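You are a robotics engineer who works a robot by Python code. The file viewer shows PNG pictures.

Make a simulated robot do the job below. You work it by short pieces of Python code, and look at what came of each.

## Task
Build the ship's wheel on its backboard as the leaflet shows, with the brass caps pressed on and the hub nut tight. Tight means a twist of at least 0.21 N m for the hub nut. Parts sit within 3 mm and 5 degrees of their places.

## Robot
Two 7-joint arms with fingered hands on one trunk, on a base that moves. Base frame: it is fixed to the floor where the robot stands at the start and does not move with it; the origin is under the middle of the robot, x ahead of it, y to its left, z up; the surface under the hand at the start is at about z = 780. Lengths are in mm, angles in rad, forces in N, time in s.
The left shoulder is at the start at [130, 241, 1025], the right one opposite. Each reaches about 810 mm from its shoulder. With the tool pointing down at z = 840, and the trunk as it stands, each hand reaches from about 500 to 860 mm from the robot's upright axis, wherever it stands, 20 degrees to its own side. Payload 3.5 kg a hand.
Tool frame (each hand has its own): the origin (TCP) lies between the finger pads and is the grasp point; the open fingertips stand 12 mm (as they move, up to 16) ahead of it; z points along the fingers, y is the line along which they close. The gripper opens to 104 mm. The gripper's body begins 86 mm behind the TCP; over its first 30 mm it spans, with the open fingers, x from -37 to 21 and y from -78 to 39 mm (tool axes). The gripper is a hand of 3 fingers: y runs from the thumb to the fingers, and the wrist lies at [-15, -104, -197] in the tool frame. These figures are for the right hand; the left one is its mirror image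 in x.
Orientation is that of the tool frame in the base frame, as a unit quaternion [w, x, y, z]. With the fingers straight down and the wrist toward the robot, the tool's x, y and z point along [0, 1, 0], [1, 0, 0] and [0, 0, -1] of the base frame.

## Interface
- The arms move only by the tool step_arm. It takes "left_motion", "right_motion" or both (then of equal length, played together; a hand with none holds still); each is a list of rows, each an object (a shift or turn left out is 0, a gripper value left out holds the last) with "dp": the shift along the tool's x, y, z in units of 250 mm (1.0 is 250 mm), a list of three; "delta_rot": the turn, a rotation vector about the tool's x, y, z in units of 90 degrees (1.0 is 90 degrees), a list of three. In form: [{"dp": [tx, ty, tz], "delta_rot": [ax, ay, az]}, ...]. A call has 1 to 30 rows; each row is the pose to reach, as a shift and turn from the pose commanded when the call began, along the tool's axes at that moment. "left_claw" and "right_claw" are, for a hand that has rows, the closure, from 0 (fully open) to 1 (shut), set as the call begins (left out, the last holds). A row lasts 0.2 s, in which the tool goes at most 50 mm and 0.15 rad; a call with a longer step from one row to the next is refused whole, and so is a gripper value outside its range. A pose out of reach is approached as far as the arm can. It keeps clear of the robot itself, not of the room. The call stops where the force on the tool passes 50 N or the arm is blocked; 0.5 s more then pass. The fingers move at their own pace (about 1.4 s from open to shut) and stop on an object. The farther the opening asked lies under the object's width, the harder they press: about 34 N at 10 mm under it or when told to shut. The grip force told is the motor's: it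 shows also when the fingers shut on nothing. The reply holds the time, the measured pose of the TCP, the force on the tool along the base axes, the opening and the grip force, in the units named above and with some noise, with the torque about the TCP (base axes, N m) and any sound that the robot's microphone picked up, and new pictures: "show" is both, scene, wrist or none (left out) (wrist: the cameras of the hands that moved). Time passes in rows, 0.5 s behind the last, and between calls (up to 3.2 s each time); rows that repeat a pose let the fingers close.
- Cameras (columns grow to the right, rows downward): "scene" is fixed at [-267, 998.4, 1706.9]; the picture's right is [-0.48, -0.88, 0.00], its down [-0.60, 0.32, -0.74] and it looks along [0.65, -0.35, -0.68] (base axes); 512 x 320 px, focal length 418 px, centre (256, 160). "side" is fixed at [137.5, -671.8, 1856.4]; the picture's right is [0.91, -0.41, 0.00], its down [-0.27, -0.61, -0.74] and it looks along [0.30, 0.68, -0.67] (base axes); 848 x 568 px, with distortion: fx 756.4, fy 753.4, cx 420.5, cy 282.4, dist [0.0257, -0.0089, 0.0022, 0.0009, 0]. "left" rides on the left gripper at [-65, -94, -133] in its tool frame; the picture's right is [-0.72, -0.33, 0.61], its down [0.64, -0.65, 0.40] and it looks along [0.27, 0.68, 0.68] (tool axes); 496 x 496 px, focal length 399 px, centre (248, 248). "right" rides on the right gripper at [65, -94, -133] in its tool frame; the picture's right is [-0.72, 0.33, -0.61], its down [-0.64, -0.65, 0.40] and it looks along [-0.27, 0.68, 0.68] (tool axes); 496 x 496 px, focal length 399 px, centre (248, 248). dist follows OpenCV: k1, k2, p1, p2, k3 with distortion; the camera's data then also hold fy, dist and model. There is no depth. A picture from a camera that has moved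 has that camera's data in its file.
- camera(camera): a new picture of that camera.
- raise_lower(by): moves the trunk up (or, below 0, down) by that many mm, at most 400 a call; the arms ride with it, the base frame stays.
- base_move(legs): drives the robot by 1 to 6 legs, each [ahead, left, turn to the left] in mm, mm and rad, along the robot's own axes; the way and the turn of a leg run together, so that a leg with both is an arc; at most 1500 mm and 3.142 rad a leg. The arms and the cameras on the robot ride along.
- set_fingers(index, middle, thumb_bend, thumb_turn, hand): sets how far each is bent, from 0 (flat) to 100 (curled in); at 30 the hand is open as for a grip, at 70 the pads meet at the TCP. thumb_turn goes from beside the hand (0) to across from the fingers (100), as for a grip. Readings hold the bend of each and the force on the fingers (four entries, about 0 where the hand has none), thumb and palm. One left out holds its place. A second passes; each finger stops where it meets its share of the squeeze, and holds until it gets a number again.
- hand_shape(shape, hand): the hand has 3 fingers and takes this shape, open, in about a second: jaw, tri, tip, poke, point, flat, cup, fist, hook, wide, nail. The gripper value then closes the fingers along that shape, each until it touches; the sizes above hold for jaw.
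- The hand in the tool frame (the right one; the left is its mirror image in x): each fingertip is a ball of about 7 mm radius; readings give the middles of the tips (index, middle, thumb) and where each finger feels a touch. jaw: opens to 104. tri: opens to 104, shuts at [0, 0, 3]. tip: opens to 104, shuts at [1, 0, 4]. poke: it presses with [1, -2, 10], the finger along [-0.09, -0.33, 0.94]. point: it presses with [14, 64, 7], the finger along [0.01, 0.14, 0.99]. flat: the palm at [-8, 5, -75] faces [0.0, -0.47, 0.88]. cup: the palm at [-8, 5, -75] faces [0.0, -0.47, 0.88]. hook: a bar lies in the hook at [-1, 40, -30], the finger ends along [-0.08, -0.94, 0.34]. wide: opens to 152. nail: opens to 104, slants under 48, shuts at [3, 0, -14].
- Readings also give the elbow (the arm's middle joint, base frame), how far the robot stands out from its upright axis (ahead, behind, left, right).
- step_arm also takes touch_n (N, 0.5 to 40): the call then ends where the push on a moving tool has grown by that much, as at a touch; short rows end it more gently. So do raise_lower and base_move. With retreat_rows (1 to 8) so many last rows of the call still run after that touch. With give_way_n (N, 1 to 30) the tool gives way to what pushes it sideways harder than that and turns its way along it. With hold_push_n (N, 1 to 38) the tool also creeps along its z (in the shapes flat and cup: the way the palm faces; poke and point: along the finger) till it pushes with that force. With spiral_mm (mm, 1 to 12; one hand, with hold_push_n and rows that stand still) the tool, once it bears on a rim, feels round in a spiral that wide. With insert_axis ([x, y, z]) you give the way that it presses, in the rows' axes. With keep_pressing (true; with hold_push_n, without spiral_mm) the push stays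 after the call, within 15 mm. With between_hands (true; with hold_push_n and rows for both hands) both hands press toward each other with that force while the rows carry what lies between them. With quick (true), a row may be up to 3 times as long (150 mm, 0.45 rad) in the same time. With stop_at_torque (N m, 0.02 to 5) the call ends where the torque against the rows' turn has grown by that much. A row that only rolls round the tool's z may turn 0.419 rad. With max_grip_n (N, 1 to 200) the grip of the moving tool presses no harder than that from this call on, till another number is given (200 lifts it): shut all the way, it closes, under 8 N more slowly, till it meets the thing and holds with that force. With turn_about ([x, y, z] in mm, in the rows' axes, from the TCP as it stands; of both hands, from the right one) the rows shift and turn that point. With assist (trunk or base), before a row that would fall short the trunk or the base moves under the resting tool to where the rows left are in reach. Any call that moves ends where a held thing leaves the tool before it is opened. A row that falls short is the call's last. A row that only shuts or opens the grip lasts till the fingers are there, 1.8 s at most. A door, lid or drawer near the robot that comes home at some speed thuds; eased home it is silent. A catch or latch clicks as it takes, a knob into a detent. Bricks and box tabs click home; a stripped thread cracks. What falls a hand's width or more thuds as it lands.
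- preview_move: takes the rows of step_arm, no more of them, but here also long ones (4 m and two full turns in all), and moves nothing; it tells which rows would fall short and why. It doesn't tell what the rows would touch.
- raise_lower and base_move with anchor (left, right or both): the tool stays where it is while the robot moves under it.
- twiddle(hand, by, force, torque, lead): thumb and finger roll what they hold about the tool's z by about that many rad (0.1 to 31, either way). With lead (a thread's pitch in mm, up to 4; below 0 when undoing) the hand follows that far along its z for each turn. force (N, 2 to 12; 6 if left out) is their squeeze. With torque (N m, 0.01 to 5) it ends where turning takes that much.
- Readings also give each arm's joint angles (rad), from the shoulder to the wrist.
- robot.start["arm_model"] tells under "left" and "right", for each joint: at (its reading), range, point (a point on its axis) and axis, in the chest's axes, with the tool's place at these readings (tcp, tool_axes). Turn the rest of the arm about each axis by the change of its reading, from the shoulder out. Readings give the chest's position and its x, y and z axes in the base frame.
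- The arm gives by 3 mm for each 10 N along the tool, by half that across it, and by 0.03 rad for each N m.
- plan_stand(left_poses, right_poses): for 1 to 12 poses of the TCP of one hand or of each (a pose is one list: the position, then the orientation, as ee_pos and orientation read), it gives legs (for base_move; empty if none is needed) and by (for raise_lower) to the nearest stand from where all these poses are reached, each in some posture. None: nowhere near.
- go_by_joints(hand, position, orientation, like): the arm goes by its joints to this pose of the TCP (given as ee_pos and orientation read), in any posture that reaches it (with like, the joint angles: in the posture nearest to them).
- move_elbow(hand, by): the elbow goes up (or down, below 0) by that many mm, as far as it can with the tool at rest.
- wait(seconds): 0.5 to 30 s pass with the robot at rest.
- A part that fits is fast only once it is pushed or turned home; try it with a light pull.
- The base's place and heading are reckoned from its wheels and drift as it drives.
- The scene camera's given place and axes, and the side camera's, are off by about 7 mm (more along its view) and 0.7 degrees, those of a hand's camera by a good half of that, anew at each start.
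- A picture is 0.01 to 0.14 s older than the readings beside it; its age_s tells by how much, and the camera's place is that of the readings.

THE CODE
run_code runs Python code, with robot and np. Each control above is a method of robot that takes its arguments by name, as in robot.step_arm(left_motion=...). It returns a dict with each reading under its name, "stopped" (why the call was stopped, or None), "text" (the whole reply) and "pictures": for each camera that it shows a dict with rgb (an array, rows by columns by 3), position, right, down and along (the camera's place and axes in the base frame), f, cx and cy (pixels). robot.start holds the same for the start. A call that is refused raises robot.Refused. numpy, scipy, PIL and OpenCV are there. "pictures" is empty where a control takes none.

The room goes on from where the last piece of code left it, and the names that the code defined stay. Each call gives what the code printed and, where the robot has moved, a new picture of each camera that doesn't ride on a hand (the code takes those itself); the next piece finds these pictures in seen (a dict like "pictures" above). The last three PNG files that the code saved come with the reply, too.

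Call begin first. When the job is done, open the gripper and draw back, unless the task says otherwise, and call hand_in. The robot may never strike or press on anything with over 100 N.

Request:
begin()

```text
The code runs in /workdir/runs/start0.
time_s: 0.0
left_ee_pos: [422.1, 404.1, 1079.4]
left_orientation: [0.0, 0.708, 0.706, 0.0]
left_wrist_force: [-0.6, 0.0, 0.2]
left_torque: [0.04, -0.02, -0.04]
left_opening: 103.8
left_gripper_force: 0.1
left_shape: jaw
left_bend: [30.0, 30.0, 30.0, 97.0]
left_finger forces: [0.0, 0.0, 0.0, 0.1, 0.0, 0.0]
left_fingertips: [[-6.2, 57.7, 3.2], [11.1, 58.2, 4.0], [-0.1, -59.4, 1.6]]
left_joint angles: [0.738, 1.813, 0.365, 2.007, 1.843, -1.593, 0.51]
left_elbow: [120.6, 532.1, 1109.9]
right_ee_pos: [539.9, -73.1, 1061.4]
right_orientation: [0.0, 0.707, 0.707, 0.0]
right_wrist_force: [0.1, 0.4, -0.4]
right_torque: [0.0, -0.01, -0.02]
right_opening: 103.6
right_gripper_force: 0.1
right_shape: jaw
right_bend: [30.0, 30.0, 30.0, 97.0]
right_finger forces: [0.1, 0.0, 0.0, 0.0, 0.0, 0.1]
right_fingertips: [[5.8, 58.0, 2.5], [-10.9, 59.3, 4.0], [-0.9, -59.6, 2.6]]
right_joint angles: [2.105, 0.347, -1.019, 1.765, 1.22, -2.011, 1.225]
right_elbow: [411.7, -316.9, 1101.4]
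trunk travel left (down, up): [-125.0, 629.0]
robot x, y, heading: [0.5, -1.4, 0.0]
stands out: [616.0, 240.0, 602.0, 389.0]
chest position: [111.1, -0.5, 1030.4]
chest axes: [[0.9513, 0.0, -0.3082], [0.0, 1.0, 0.0], [0.3082, 0.0, 0.9513]]
at 0 s; pictures: scene, side
```

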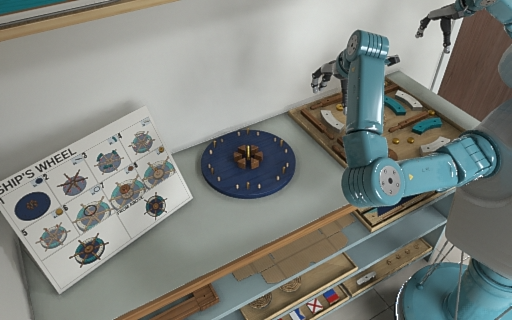

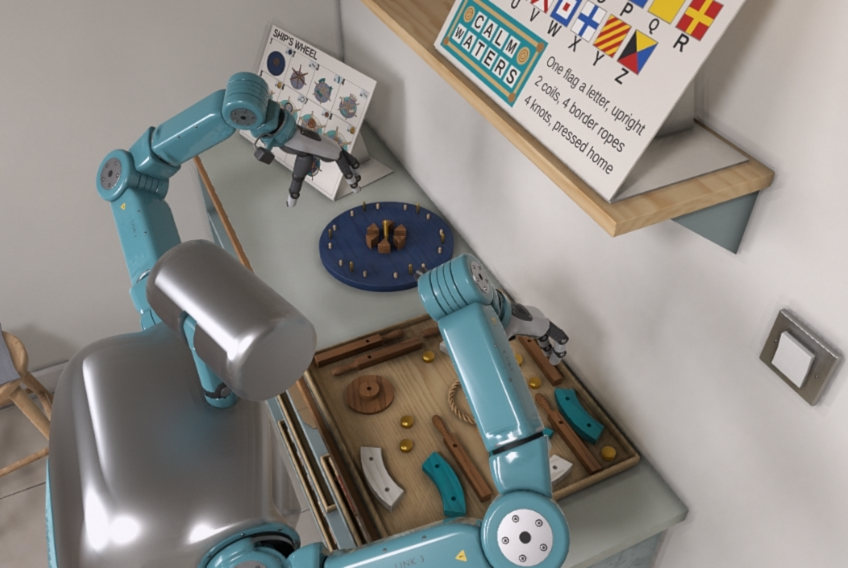

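```python
from PIL import Image
import cv2, json
print(robot.start.keys())
print(robot.start['arm_model'])
P={}
for c in ['scene','side','left','right']:
    r=robot.camera(camera=c)
    p=r['pictures'][c]; P[c]=p
    print(c,{k:v for k,v in p.items() if k!='rgb'})
Image.fromarray(P['scene']['rgb']).resize((1536,960),Image.LANCZOS).save('a.png')
Image.fromarray(np.hstack([P['left']['rgb'],P['right']['rgb']])).resize((1984,992),Image.LANCZOS).save('b.png')
```

```text
dict_keys(['stopped', 'text', 'time_s', 'left_ee_pos', 'left_orientation', 'left_wrist_force', 'left_torque', 'left_opening', 'left_gripper_force', 'left_shape', 'left_bend', 'left_finger forces', 'left_fingertips', 'left_joint angles', 'left_elbow', 'right_ee_pos', 'right_orientation', 'right_wrist_force', 'right_torque', 'right_opening', 'right_gripper_force', 'right_shape', 'right_bend', 'right_finger forces', 'right_fingertips', 'right_joint angles', 'right_elbow', 'trunk travel left (down, up)', 'robot x, y, heading', 'stands out', 'chest position', 'chest axes', 'pictures', 'arm_model'])
{'left': {'at': [0.7381, 1.8127, 0.3653, 2.00713, 1.84254, -1.59314, 0.50981], 'range': [[-1.15192, 2.96706], [-0.40143, 2.56563], [-2.56563, 2.56563], [0.03491, 2.51327], [-2.86234, 2.86234], [-2.00713, 2.00713], [-3.00197, 3.00197]], 'point': [[20.0, 173.5, 0.0], [20.0, 240.5, 0.0], [5.4, 328.4, 16.0], [-15.5, 530.9, 78.9], [28.9, 511.7, 159.0], [120.3, 419.3, 296.7], [165.3, 419.3, 265.1]], 'axis': [[0.0, -1.0, 0.0], [0.7398, 0.0, 0.6728], [0.1612, -0.9709, -0.1772], [0.8744, 0.2238, -0.4305], [-0.4829, 0.4878, -0.7272], [-0.2803, -0.8729, -0.3994], [-0.8186, 0.0, 0.5744]], 'slides': [False, False, False, False, False, False, False], 'tcp': [280.5, 404.2, 141.2], 'tool_axes': [[-0.0001, 1.0, -0.0001], [0.9514, 0.0001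, 0.3081], [0.3081, -0.0001, -0.9514]]}, 'right': {'at': [2.10434, 0.34819, -1.01962, 1.76505, 1.21929, -2.00992, 1.2247], 'range': [[-1.15192, 2.96706], [-0.40143, 2.56563], [-2.56563, 2.56563], [0.03491, 2.51327], [-2.86234, 2.86234], [-2.00713, 2.00713], [-3.00197, 3.00197]], 'point': [[20.0, -173.5, 0.0], [20.0, -240.5, 0.0], [93.2, -271.4, 43.3], [263.6, -320.4, 161.4], [271.0, -249.7, 222.3], [238.5, -88.5, 316.0], [283.5, -88.5, 284.5]], 'axis': [[0.0, -1.0, 0.0], [0.5087, 0.0, -0.861], [0.8093, -0.3412, 0.4781], [-0.5872, -0.4922, 0.6426], [-0.172, 0.8516, 0.4951], [0.5405, -0.3386, 0.7702], [0.8186, 0.0, -0.5744]], 'slides': [False, False, False, False, False, False, False], 'tcp': [398.6, -73.4, 160.6], 'tool_axes': [[-0.0003, 1.0, -0.0005], [0.9514, 0.0005, 0.3081], [0.3081, -0.0004, -0.9514]]}}
scene {'position': array([-267. ,  998.4, 1706.9]), 'right': array([-0.4758, -0.8796,  0.    ]), 'down': array([-0.5963,  0.3225, -0.7351]), 'along': array([ 0.6466, -0.3498, -0.6779]), 'f': 418.4, 'cx': 256.0, 'cy': 160.0, 'age_s': 0.114}
side {'position': array([ 137.5, -671.8, 1856.4]), 'right': array([ 0.9138, -0.4062,  0.    ]), 'down': array([-0.2721, -0.612 , -0.7426]), 'along': array([ 0.3017,  0.6786, -0.6697]), 'f': 756.4, 'cx': 420.5, 'cy': 282.4, 'fy': 753.4, 'dist': array([ 0.0257, -0.0089,  0.0022,  0.0009,  0.    ]), 'model': 'radial', 'age_s': 0.1}
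left {'position': array([ 327. ,  339.5, 1211.7]), 'right': array([-0.3254, -0.7189, -0.6142]), 'down': array([-0.6528,  0.6408, -0.4041]), 'along': array([ 0.6841,  0.2694, -0.6778]), 'f': 399.1, 'cx': 248.0, 'cy': 248.0, 'age_s': 0.108}
right {'position': array([ 446.5,   -8.2, 1193.2]), 'right': array([ 0.326 , -0.7187,  0.6141]), 'down': array([-0.653 , -0.641 , -0.4033]), 'along': array([ 0.6836, -0.2695, -0.6783]), 'f': 399.1, 'cx': 248.0, 'cy': 248.0, 'age_s': 0.12}
at 0 s; pictures: a.png, b.png
```

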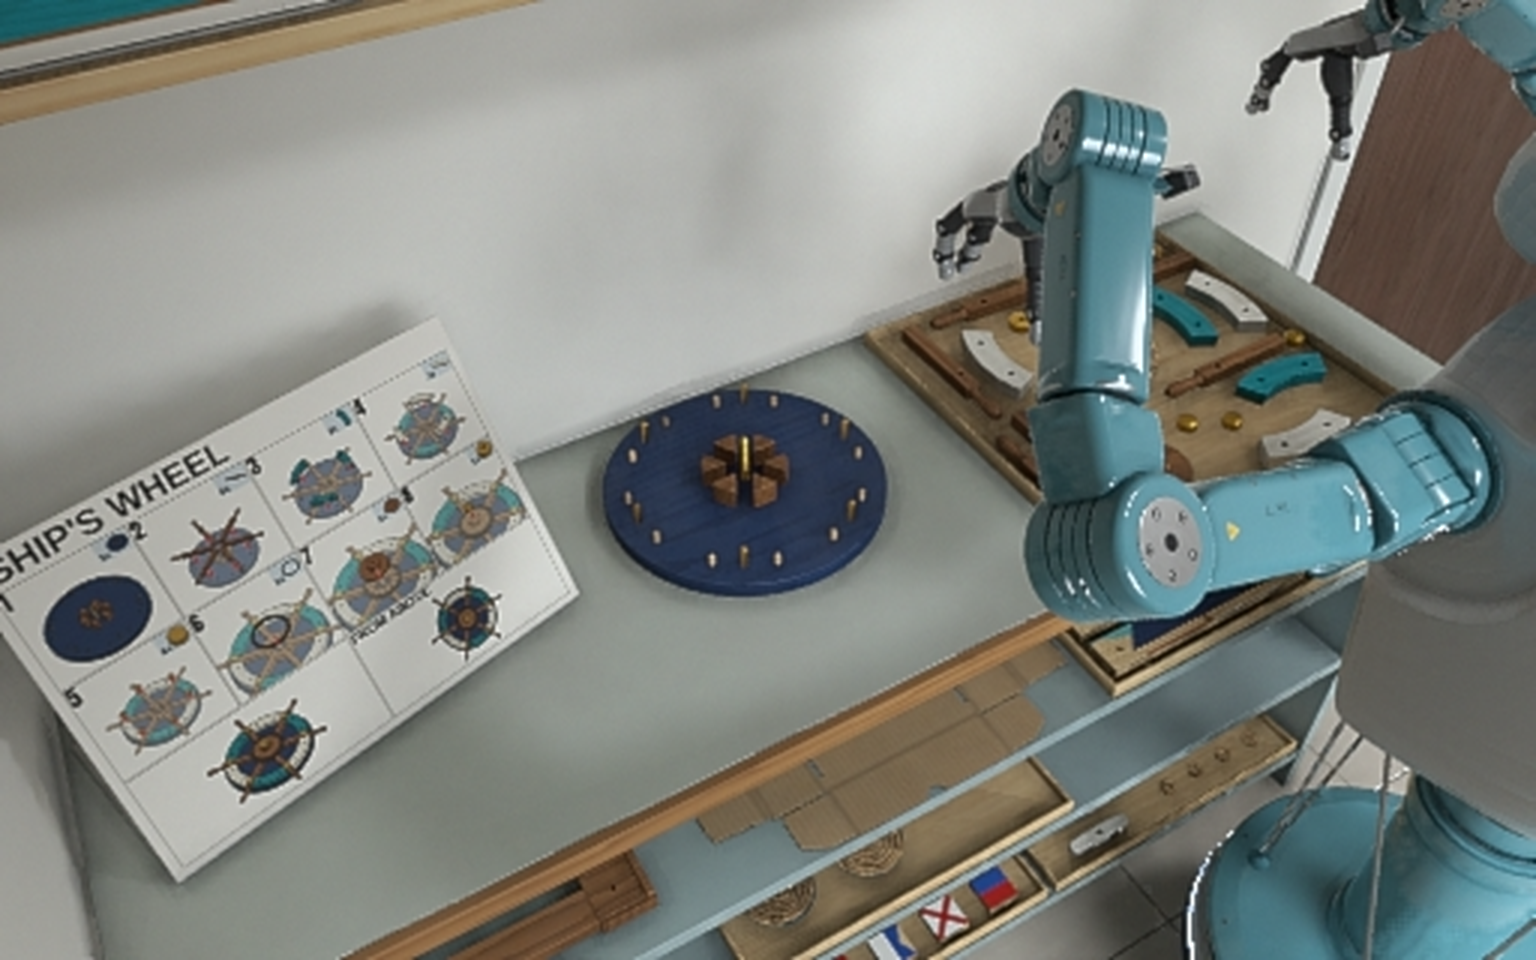

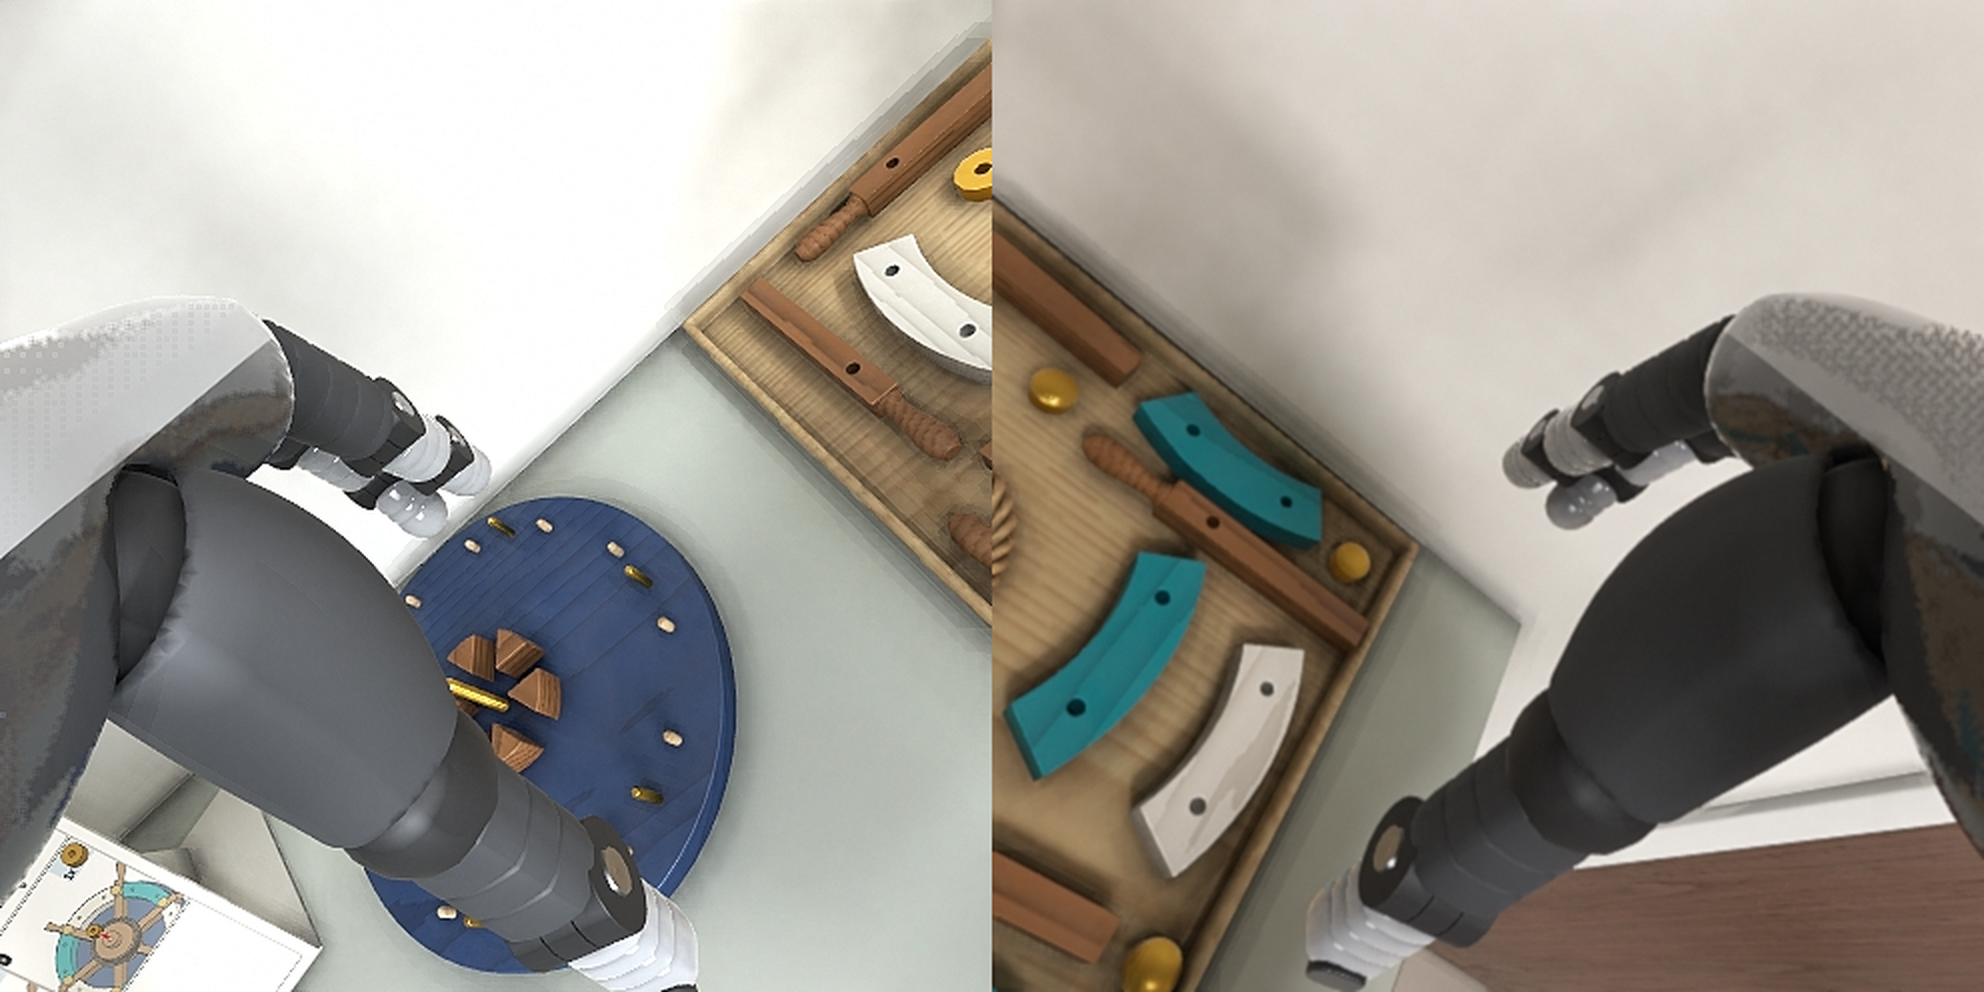

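```python
lib = r'''
import numpy as np, cv2
from PIL import Image, ImageDraw
from scipy.spatial.transform import Rotation as Rot, Slerp
np.set_printoptions(precision=2, suppress=True, linewidth=160)
def q2R(q): return Rot.from_quat([q[1],q[2],q[3],q[0]]).as_matrix()
def R2q(R):
    q=Rot.from_matrix(R).as_quat(); return [float(q[3]),float(q[0]),float(q[1]),float(q[2])]
def Rz(a): return Rot.from_rotvec([0,0,np.radians(a)]).as_matrix()
def Ry(a): return Rot.from_rotvec([0,np.radians(a),0]).as_matrix()
def Rx(a): return Rot.from_rotvec([np.radians(a),0,0]).as_matrix()
R0=np.array([[0,1,0],[1,0,0],[0,0,-1.]]).T
def down(yaw=0): return Rz(yaw)@R0   # tool y at heading yaw
def camR(p):
    M=np.array([p['right'],p['down'],p['along']]).T
    u,s,vt=np.linalg.svd(M); return u@vt
def ray(p,u,v):
    x=(u-p['cx'])/p['f']; y=(v-p['cy'])/p.get('fy',p['f'])
    if 'dist' in p:
        K=np.array([[p['f'],0,p['cx']],[0,p['fy'],p['cy']],[0,0,1]])
        x,y=cv2.undistortPoints(np.array([[[u,v]]],float),K,np.array(p['dist']))[0,0]
    d=camR(p)@np.array([x,y,1.]); return np.array(p['position'],float), d/np.linalg.norm(d)
def onz(p,u,v,z):
    o,d=ray(p,u,v); return o+d*(z-o[2])/d[2]
def proj(p,X):
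    X=np.atleast_2d(np.array(X,float)); c=(X-p['position'])@camR(p)
    if 'dist' in p:
        K=np.array([[p['f'],0,p['cx']],[0,p['fy'],p['cy']],[0,0,1]])
        return cv2.projectPoints(c,np.zeros(3),np.zeros(3),K,np.array(p['dist']))[0][:,0]
    return np.stack([p['cx']+p['f']*c[:,0]/c[:,2],p['cy']+p['f']*c[:,1]/c[:,2]],1)
def tri(obs):
    A=np.zeros((3,3));b=np.zeros(3);rs=[]
    for p,u,v in obs:
        o,d=ray(p,u,v);M=np.eye(3)-np.outer(d,d);A+=M;b+=M@o;rs.append((M,o))
    X=np.linalg.solve(A,b); return X,[float(np.linalg.norm(M@(X-o))) for M,o in rs]
def save(img,name,s=1):
    im=Image.fromarray(np.ascontiguousarray(img))
    if s!=1: im=im.resize((int(im.width*s),int(im.height*s)),Image.LANCZOS)
    im.save(name)
'''
open('lib.py','w').write(lib); exec(lib)
s=P['scene']; d=P['side']
print('hub top',tri([(s,745/3,437/3),(d,387,222),(P['left'],225,343)]))
for n,u,v in [('board c',745,487),('leaf BL',181,881),('leaf BR',578,596),('tray FL',866,333),('table front',700,815),('table front2',1050,630),('wall',700,395),('far corner',1197,213)]:
    print(n,onz(s,u/3,v/3,780))
for n,u,v in [('tray c1',638,459),('tray c2',313,362),('tray c3',390,545),('tab',688,513),('leaf',333,199)]:
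    print(n,onz(d,u,v,790))
print(tri([(s,438/3,318/3),(d,377,83)]), tri([(s,578/3,596/3),(d,333,199)]))
```

```text
hub top (array([598.51, 555.91, 859.36]), [8.46400087744922, 6.769225452858328, 10.817285867086397])
board c [619.08 547.38 780.  ]
leaf BL [ 422.09 1165.54  780.  ]
leaf BR [557.55 766.22 780.  ]
tray FL [796.87 283.88 780.  ]
table front [277.21 769.31 780.  ]
table front2 [300.02 382.48 780.  ]
wall [784.75 520.34 780.  ]
far corner [ 818.58 -279.44  780.  ]
tray c1 [ 769.76 -140.56  790.  ]
tray c2 [341.65 285.78 790.  ]
tray c3 [ 333.65 -116.6   790.  ]
tab [ 780.64 -254.45  790.  ]
leaf [547.87 768.35 790.  ]
(array([ 692.17,  816.36, 1044.18]), [3.14445916422566, 3.144459164225436]) (array([548.2 , 768.7 , 790.01]), [0.3420163807472846, 0.3420163807471247])
at 0 s; pictures: none, as the robot has not moved
```

```python
lib2 = r'''
ST={'r':robot.start}
def upd(r):
    if 'left_ee_pos' in r: ST['r']=r
    return r
def pose(h):
    r=ST['r']; return np.array(r[h+'_ee_pos'],float), q2R(r[h+'_orientation'])
def yawof(R): return np.degrees(np.arctan2(R[1,1],R[0,1]))
def brief(r,h):
    p=np.array(r[h+'_ee_pos']);R=q2R(r[h+'_orientation'])
    print(f"[{h}] t={r['time_s']:.0f} pos={p} yaw={yawof(R):.1f} z={R[:,2].round(3)} F={r[h+'_wrist_force']} T={r[h+'_torque']} open={r[h+'_opening']} grip={r[h+'_gripper_force']} stop={r['stopped']}", {k:v for k,v in r.items() if 'sound' in k or 'heard' in k} or '')
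def mkrows(p0,Ra,wps,mm=40,rad=0.13):
    rows=[];pp,Rp=p0,Ra
    for p1,R1 in wps:
        p1=np.array(p1,float)
        rv=Rot.from_matrix(R1@Rp.T).as_rotvec()
        n=max(1,int(np.ceil(max(np.linalg.norm(p1-pp)/mm,np.linalg.norm(rv)/rad))))
        for i in range(1,n+1):
            t=i/n; p=pp+(p1-pp)*t; R=Rot.from_rotvec(rv*t).as_matrix()@Rp
            rows.append((p,R))
        pp,Rp=p1,R1
    return rows
def torows(p0,Ra,ps):
    return [{'dp':[float(x) for x in Ra.T@(p-p0)/250],'delta_rot':[float(x) for x in Rot.from_matrix(Ra.T@R).as_rotvec()/(np.pi/2)]} for p,R in ps]
def path(h,wps,mm=40,rad=0.13,claw=None,quiet=False,hold=0,**kw):
    p0,Ra=pose(h); ps=mkrows(p0,Ra,wps,mm,rad); ps+=[ps[-1]]*hold
    while ps:
        p0,Ra=pose(h)
        n=0
        while n<min(len(ps),30) and np.linalg.norm(Rot.from_matrix(Ra.T@ps[n][1]).as_rotvec())<2.9: n+=1
        chunk,ps=ps[:n],ps[n:]
        a={h+'_motion':torows(p0,Ra,chunk)}
        if claw is not None: a[h+'_claw']=float(claw)
        r=upd(robot.step_arm(**a,**kw))
        if r['stopped']: break
        if np.linalg.norm(pose(h)[0]-chunk[-1][0])>15 and ps and not kw: print('OFF PATH',r['text'][:400]); break
    if not quiet or r['stopped']: brief(r,h)
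    return r
def move(h,p,R=None,**kw):
    if R is None: R=pose(h)[1]
    return path(h,[(p,R)],**kw)
def rel(h,d,mm=20,claw=None,hold=0,quiet=False,**kw):
    Ra=pose(h)[1]; d=np.array(d,float); n=max(1,int(np.ceil(np.linalg.norm(d)/mm)))
    rows=[{'dp':[float(x) for x in Ra.T@d*(i/n)/250]} for i in range(1,n+1)]; rows+=[rows[-1]]*hold
    a={h+'_motion':rows}
    if claw is not None: a[h+'_claw']=float(claw)
    r=upd(robot.step_arm(**a,**kw))
    if not quiet: brief(r,h)
    return r
def preview(h,wps):
    p0,Ra=pose(h); r=robot.preview_move(**{h+'_motion':torows(p0,Ra,[(np.array(p,float),R) for p,R in wps])}); return r
def cam(c):
    r=robot.camera(camera=c); upd(r); p=dict(r['pictures'][c])
    if c in('left','right'): p['tcp'],p['Rt']=pose(c)
    return p
CAMP={'left':np.array([-65,-94,-133.]),'right':np.array([65,-94,-133.])}
'''
open('lib2.py','w').write(lib2); exec(lib2)
CAMR={}
for h in ['left','right']:
    p0,Ra=pose(h); CAMR[h]=Ra.T@camR(P[h]); print(h,CAMR[h].T, Ra.T@(P[h]['position']-p0))
# shelf: front edge is parallel to y
def line_x_z(p,uv1,uv2):
    o,d1=ray(p,*uv1);o,d2=ray(p,*uv2);n=np.cross(d1,d2);return n/np.linalg.norm(n),o
n,o=line_x_z(s,(0,40),(178,0))
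o2,d2=ray(d,613,235); t=n@(o-o2)/(n@d2); print('shelf lower front corner',o2+t*d2)
def toolfor(h,cpos,along,right):
    along=np.array(along,float);along/=np.linalg.norm(along); right=np.array(right,float);right-=along*(right@along);right/=np.linalg.norm(right)
    C=np.array([right,np.cross(along,right),along]).T; R=C@CAMR[h].T
    return np.array(cpos)-R@CAMP[h],R
r=robot.camera(camera='left'); print(r.keys()); print(r['text'])
```

```text
left [[-0.72 -0.32  0.61]
 [ 0.64 -0.65  0.4 ]
 [ 0.27  0.68  0.68]] [ -64.87  -94.92 -132.3 ]
right [[-0.72  0.33 -0.61]
 [-0.64 -0.65  0.4 ]
 [-0.27  0.68  0.68]] [  64.9  -93.4 -131.8]
shelf lower front corner [ 546.63 -215.81 1393.7 ]
dict_keys(['stopped', 'text', 'taken', 'pictures'])
taken
at 0 s; pictures: none, as the robot has not moved
```

```python
r=preview('left',[((340,760,1040),down(30))]); print(r['text'])
r=move('left',(340,760,1040),down(30))
p1=cam('left')
r=upd(robot.hand_shape(shape='flat',hand='left'))
p2=cam('left')
save(np.hstack([p1['rgb'],p2['rgb']]),'a.png',2)
```

```text
every row is in reach
left fingertips at the last pose, as now bent (base frame): [[391.0, 784.0, 1036.0], [384.0, 799.0, 1035.0], [287.0, 730.0, 1037.0]]
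[left] t=3 pos=[ 338.3  761.1 1041.4] yaw=30.0 z=[ 0.   -0.01 -1.  ] F=[-0.7, -0.6, 0.1] T=[-0.01, 0.03, 0.02] open=103.8 grip=0.0 stop=None
at 4 s; pictures: scene, side, a.png
```

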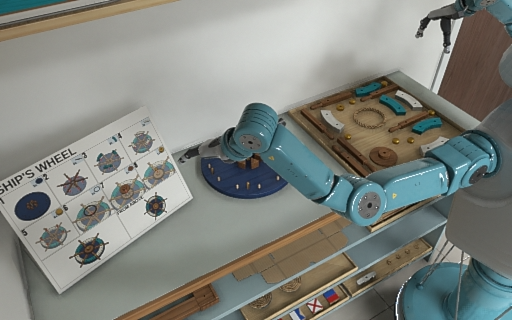

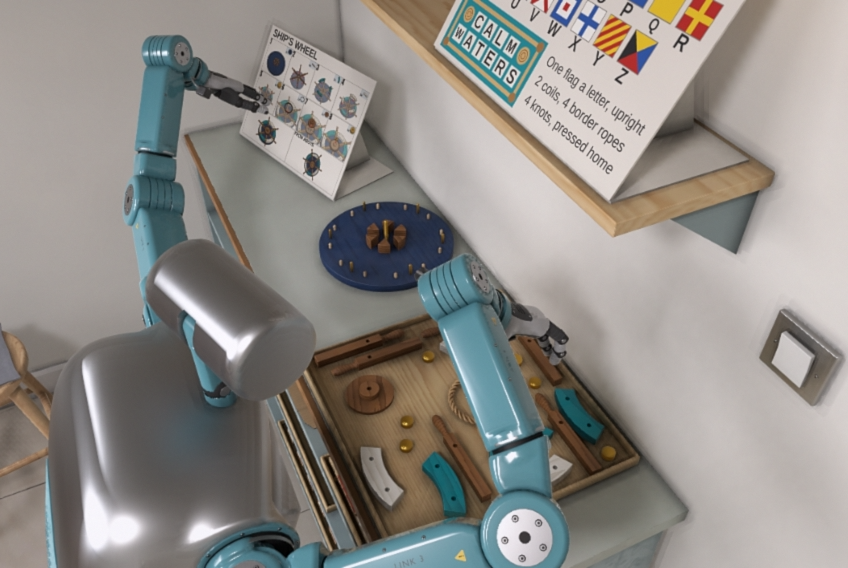

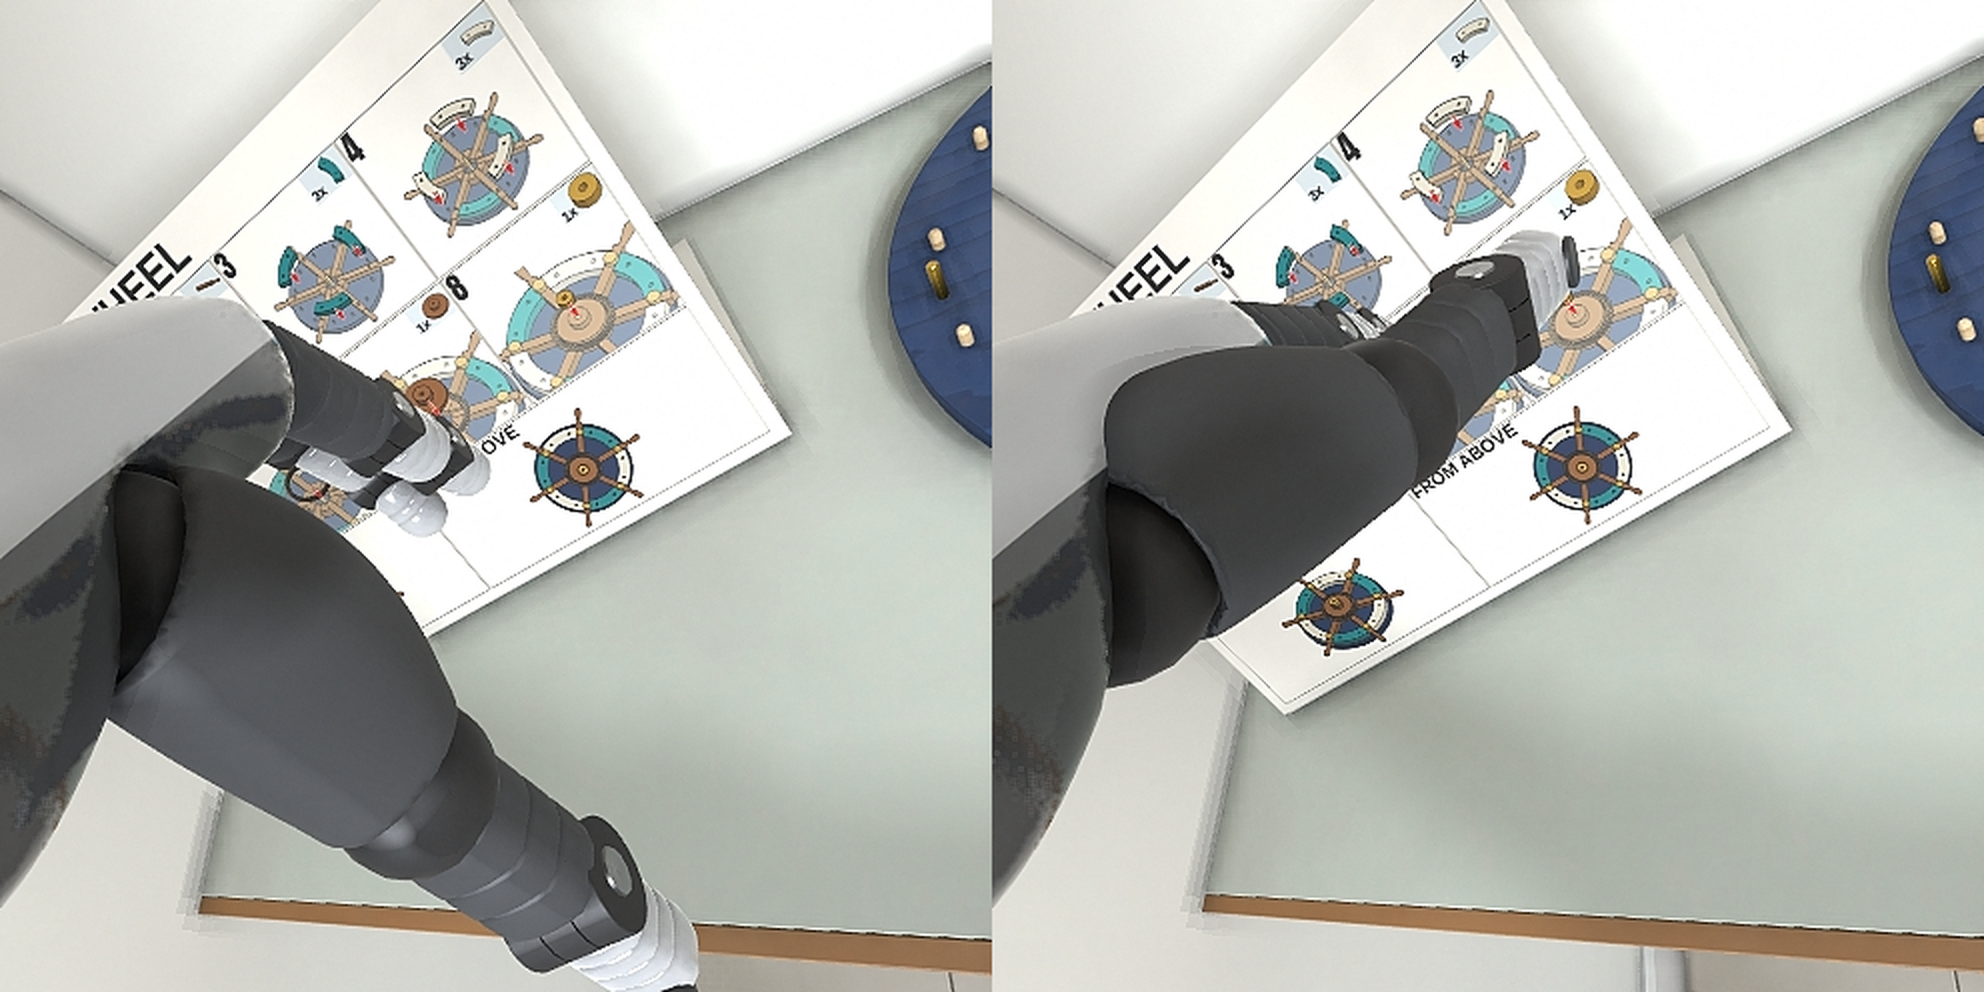

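```python
print(tri([(s,578/3,596/3),(d,333,199),(p2,(1791-992)/2,433/2)]), tri([(s,181/3,881/3),(d,239,133),(p2,(1287-992)/2,712/2)]))
r=upd(robot.hand_shape(shape='jaw',hand='left'))
print(preview('left',[((330,860,1030),down(58))])['text'])
r=move('left',(330,860,1030),down(58))
p3=cam('left')
BL=np.array([425,1160,788.]);BR=np.array([548,768,790.]);TR=np.array([692,816,1044.])
def rect(p,O,U,V,W,H):
    a,b=np.meshgrid(np.arange(W)/W,np.arange(H)/H)
    X=O+a.reshape(-1,1)*U+b.reshape(-1,1)*V
    uv=proj(p,X).reshape(H,W,2).astype(np.float32)
    return cv2.remap(p['rgb'],uv[...,0],uv[...,1],cv2.INTER_CUBIC)
TL=BL+TR-BR
save(rect(p3,TL,TR-TL,BL-TL,1600,1150),'a.png')
save(rect(p1,TL,TR-TL,BL-TL,1600,1150),'b.png')
```

```text
(array([543.81, 770.8 , 787.85]), [5.336690298400503, 4.685935087665562, 9.549561066030638]) (array([ 413.36, 1163.71,  789.01]), [1.6272828859152295, 3.460843787549283, 4.638814091341417])
left hand would fall short: row 1 (row 1: the arm is stretched; short by 8.0 mm and 0.035 rad; the last pose is in reach with the trunk moved by 50.0 mm; with assist the robot looks for a place from which the rows are in reach)
left fingertips at the last pose, as now bent (base frame): [[365.0, 905.0, 1025.0], [352.0, 916.0, 1023.0], [309.0, 809.0, 1024.0]]
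[left] t=6 pos=[ 330.5  848.6 1029.8] yaw=56.5 z=[ 0.01 -0.   -1.  ] F=[1.2, -0.1, 0.1] T=[0.0, 0.0, -0.01] open=102.9 grip=0.1 stop=None
at 6 s; pictures: scene, side, a.png, b.png
```

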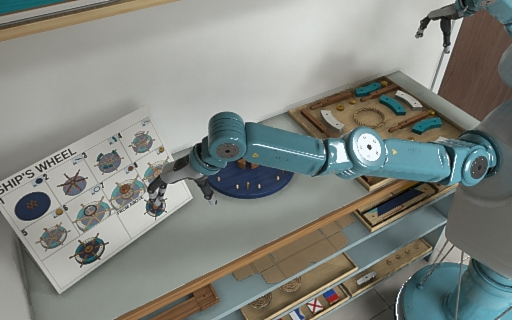

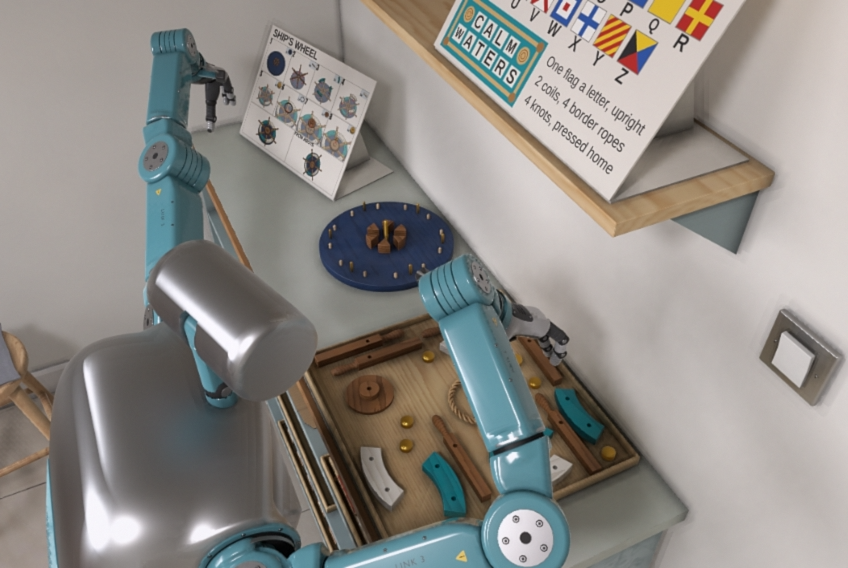

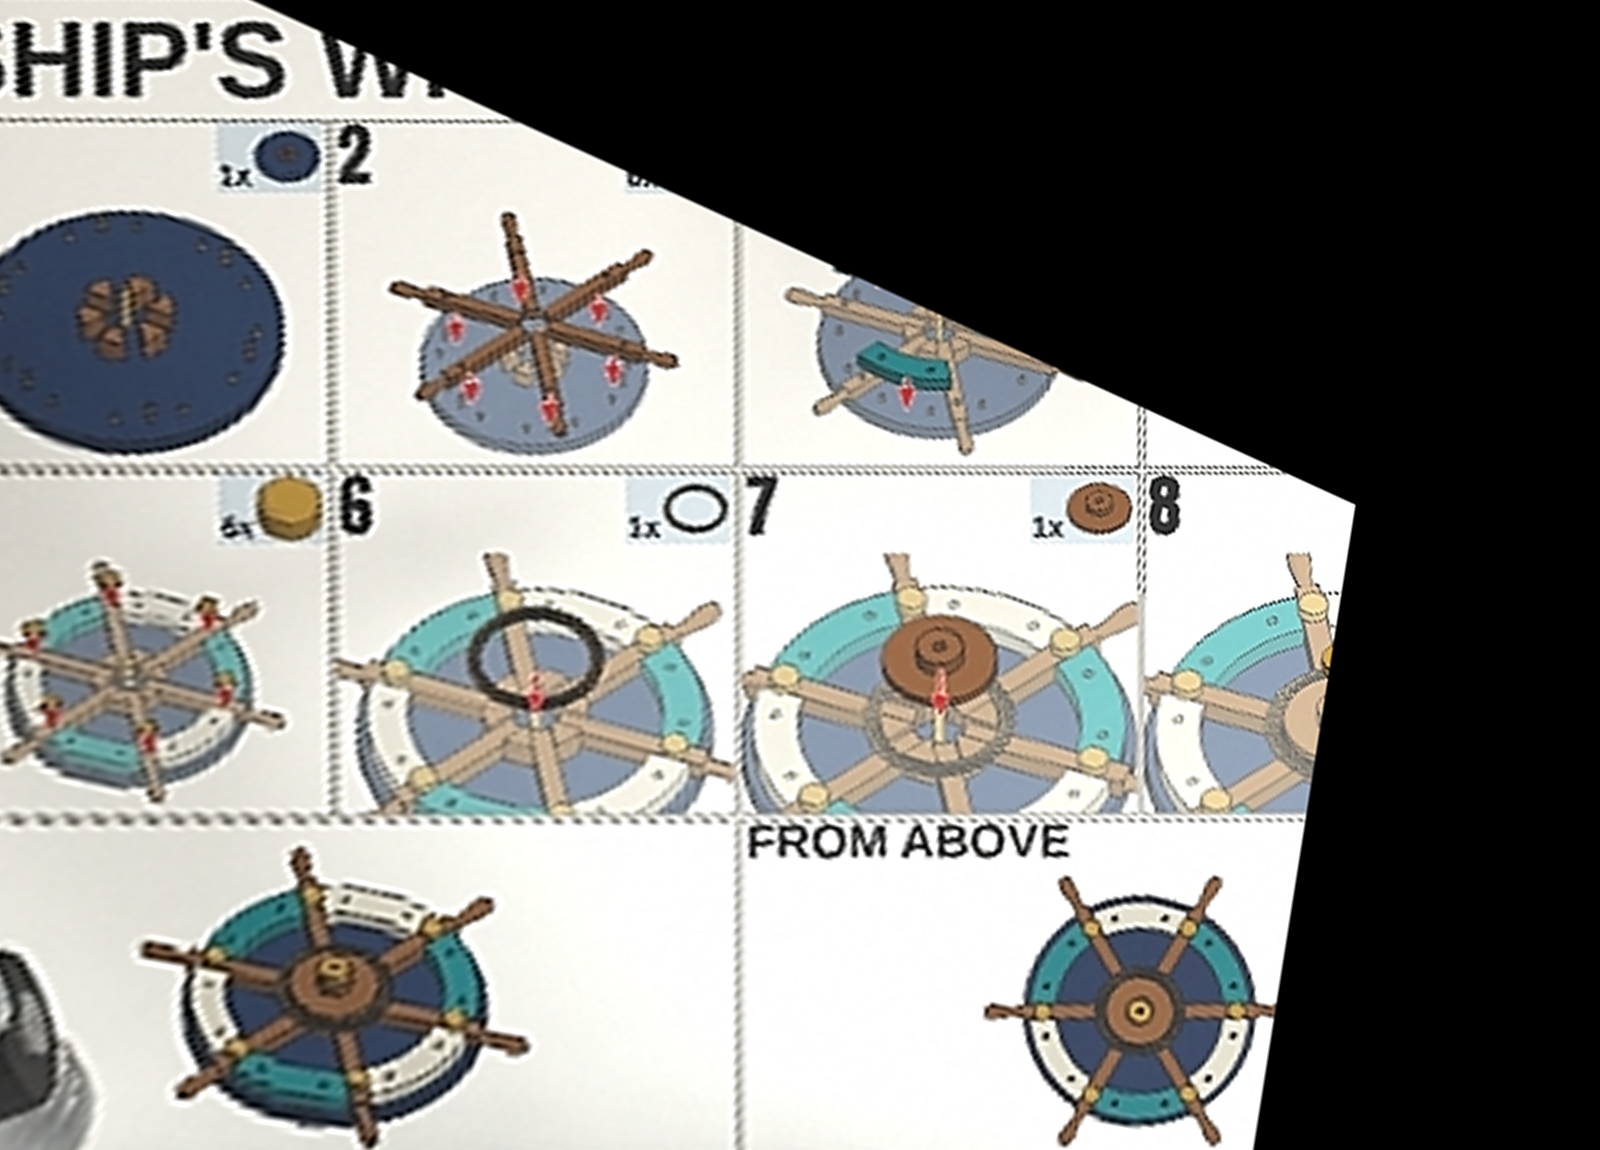

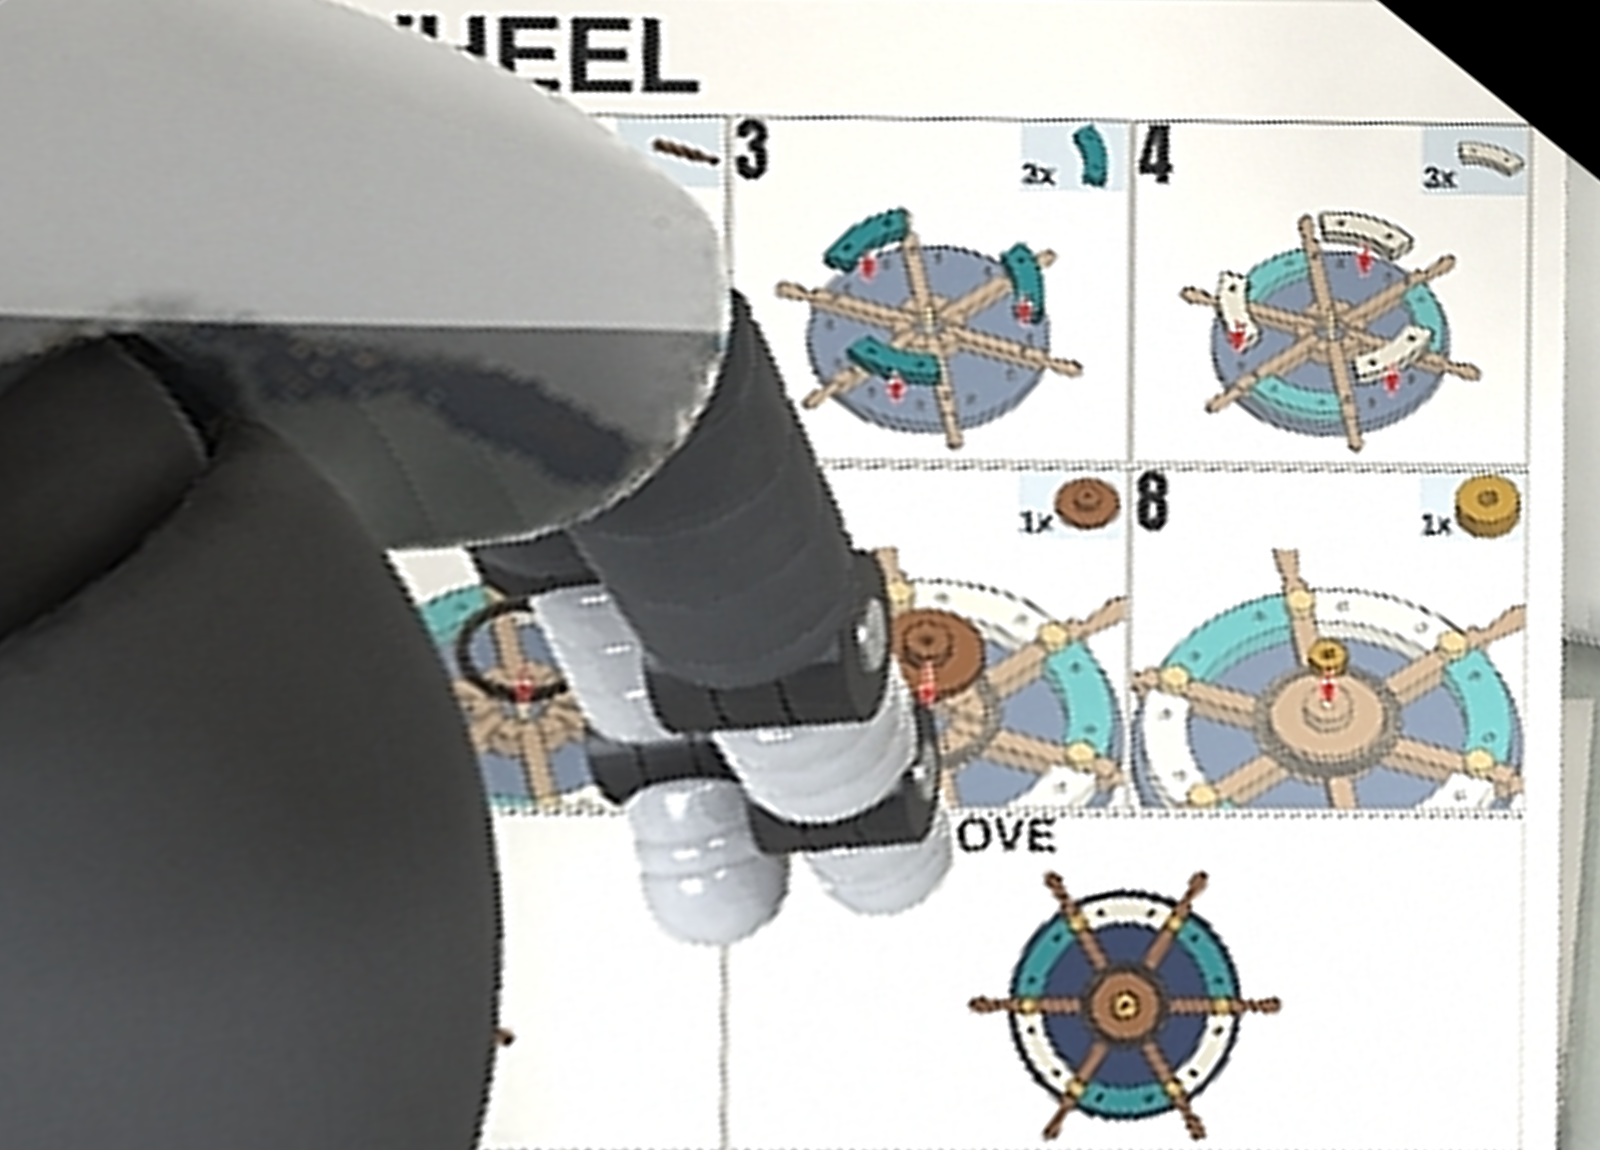

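```python
def upd(r):
    if 'left_ee_pos' in r: ST['r']=r
    return r
r=move('left',(470,590,950),down(30))
for i in range(4):
    r=upd(robot.wait(seconds=0.5)); p=cam('left'); print(r['left_ee_pos'],r['left_orientation'],p['position'],p['along'].round(4).tolist(),p['right'].round(4).tolist(),p['age_s'])
print(r['text'])
save(p['rgb'],'a.png',2)
```

```text
[left] t=8 pos=[469.  592.6 946.2] yaw=30.0 z=[-0.    0.01 -1.  ] F=[-1.0, 0.2, -0.1] T=[-0.01, -0.03, -0.01] open=102.9 grip=0.0 stop=None 
[469.1, 592.9, 946.3] [-0.003, 0.502, 0.865, 0.001] [ 419.4  490.1 1076.4] [0.4585, 0.5758, -0.677] [0.0731, -0.7835, -0.617] 0.107
[469.0, 593.0, 946.3] [-0.003, 0.502, 0.865, 0.001] [ 419.4  490.2 1076.4] [0.4583, 0.5758, -0.6772] [0.0732, -0.7837, -0.6168] 0.116
[469.0, 593.0, 946.2] [-0.003, 0.502, 0.865, 0.001] [ 419.4  490.2 1076.4] [0.4582, 0.5758, -0.6772] [0.0731, -0.7836, -0.6169] 0.091
[469.0, 593.0, 946.3] [-0.003, 0.502, 0.865, 0.001] [ 419.4  490.2 1076.4] [0.4582, 0.5759, -0.6771] [0.073, -0.7836, -0.6169] 0.1
time_s: 10.2
left_ee_pos: [469.0, 593.0, 946.3]
left_orientation: [-0.003, 0.502, 0.865, 0.001]
left_wrist_force: [-0.2, -0.3, -0.1]
left_mean force: [0.2, 0.06, -0.01]
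left_torque: [0.01, 0.02, 0.03]
left_opening: 102.9
left_gripper_force: 0.2
left_shape: jaw
left_bend: [31.0, 30.0, 30.0, 97.0]
left_finger forces: [0.0, 0.0, 0.1, 0.0, 0.1, 0.1]
left_fingertips: [[-6.2, 57.0, 3.4], [11.3, 58.9, 4.4], [0.5, -59.7, 1.6]]
left_joint angles: [0.07, 1.384, 0.84, 1.766, 1.14, -1.62, 0.469]
left_elbow: [139.6, 539.9, 985.1]
right_ee_pos: [539.9, -73.1, 1061.4]
right_orientation: [0.0, 0.707, 0.707, 0.0]
right_wrist_force: [0.0, -0.1, -0.1]
right_mean force: [-0.1, 0.22, -0.68]
right_torque: [0.0, -0.06, -0.01]
right_opening: 103.6
right_gripper_force: 0.0
right_shape: jaw
right_bend: [30.0, 30.0, 30.0, 97.0]
right_finger forces: [0.0, 0.1, 0.1, 0.1, 0.1, 0.0]
right_fingertips: [[5.8, 58.0, 2.5], [-10.9, 59.3, 4.0], [-0.9, -59.6, 2.6]]
right_joint angles: [2.11, 0.351, -1.026, 1.765, 1.225, -2.004, 1.227]
right_elbow: [412.2, -317.7, 1105.8]
trunk travel left (down, up): [-125.0, 629.0]
robot x, y, heading: [0.5, -1.4, 0.0]
stands out: [616.0, 240.0, 648.0, 390.0]
chest position: [111.7, -0.1, 1030.2]
chest axes: [[0.9512, 0.0, -0.3086], [0.0, 1.0, 0.0], [0.3086, 0.0, 0.9512]]
at 10 s; pictures: scene, side, a.png
```

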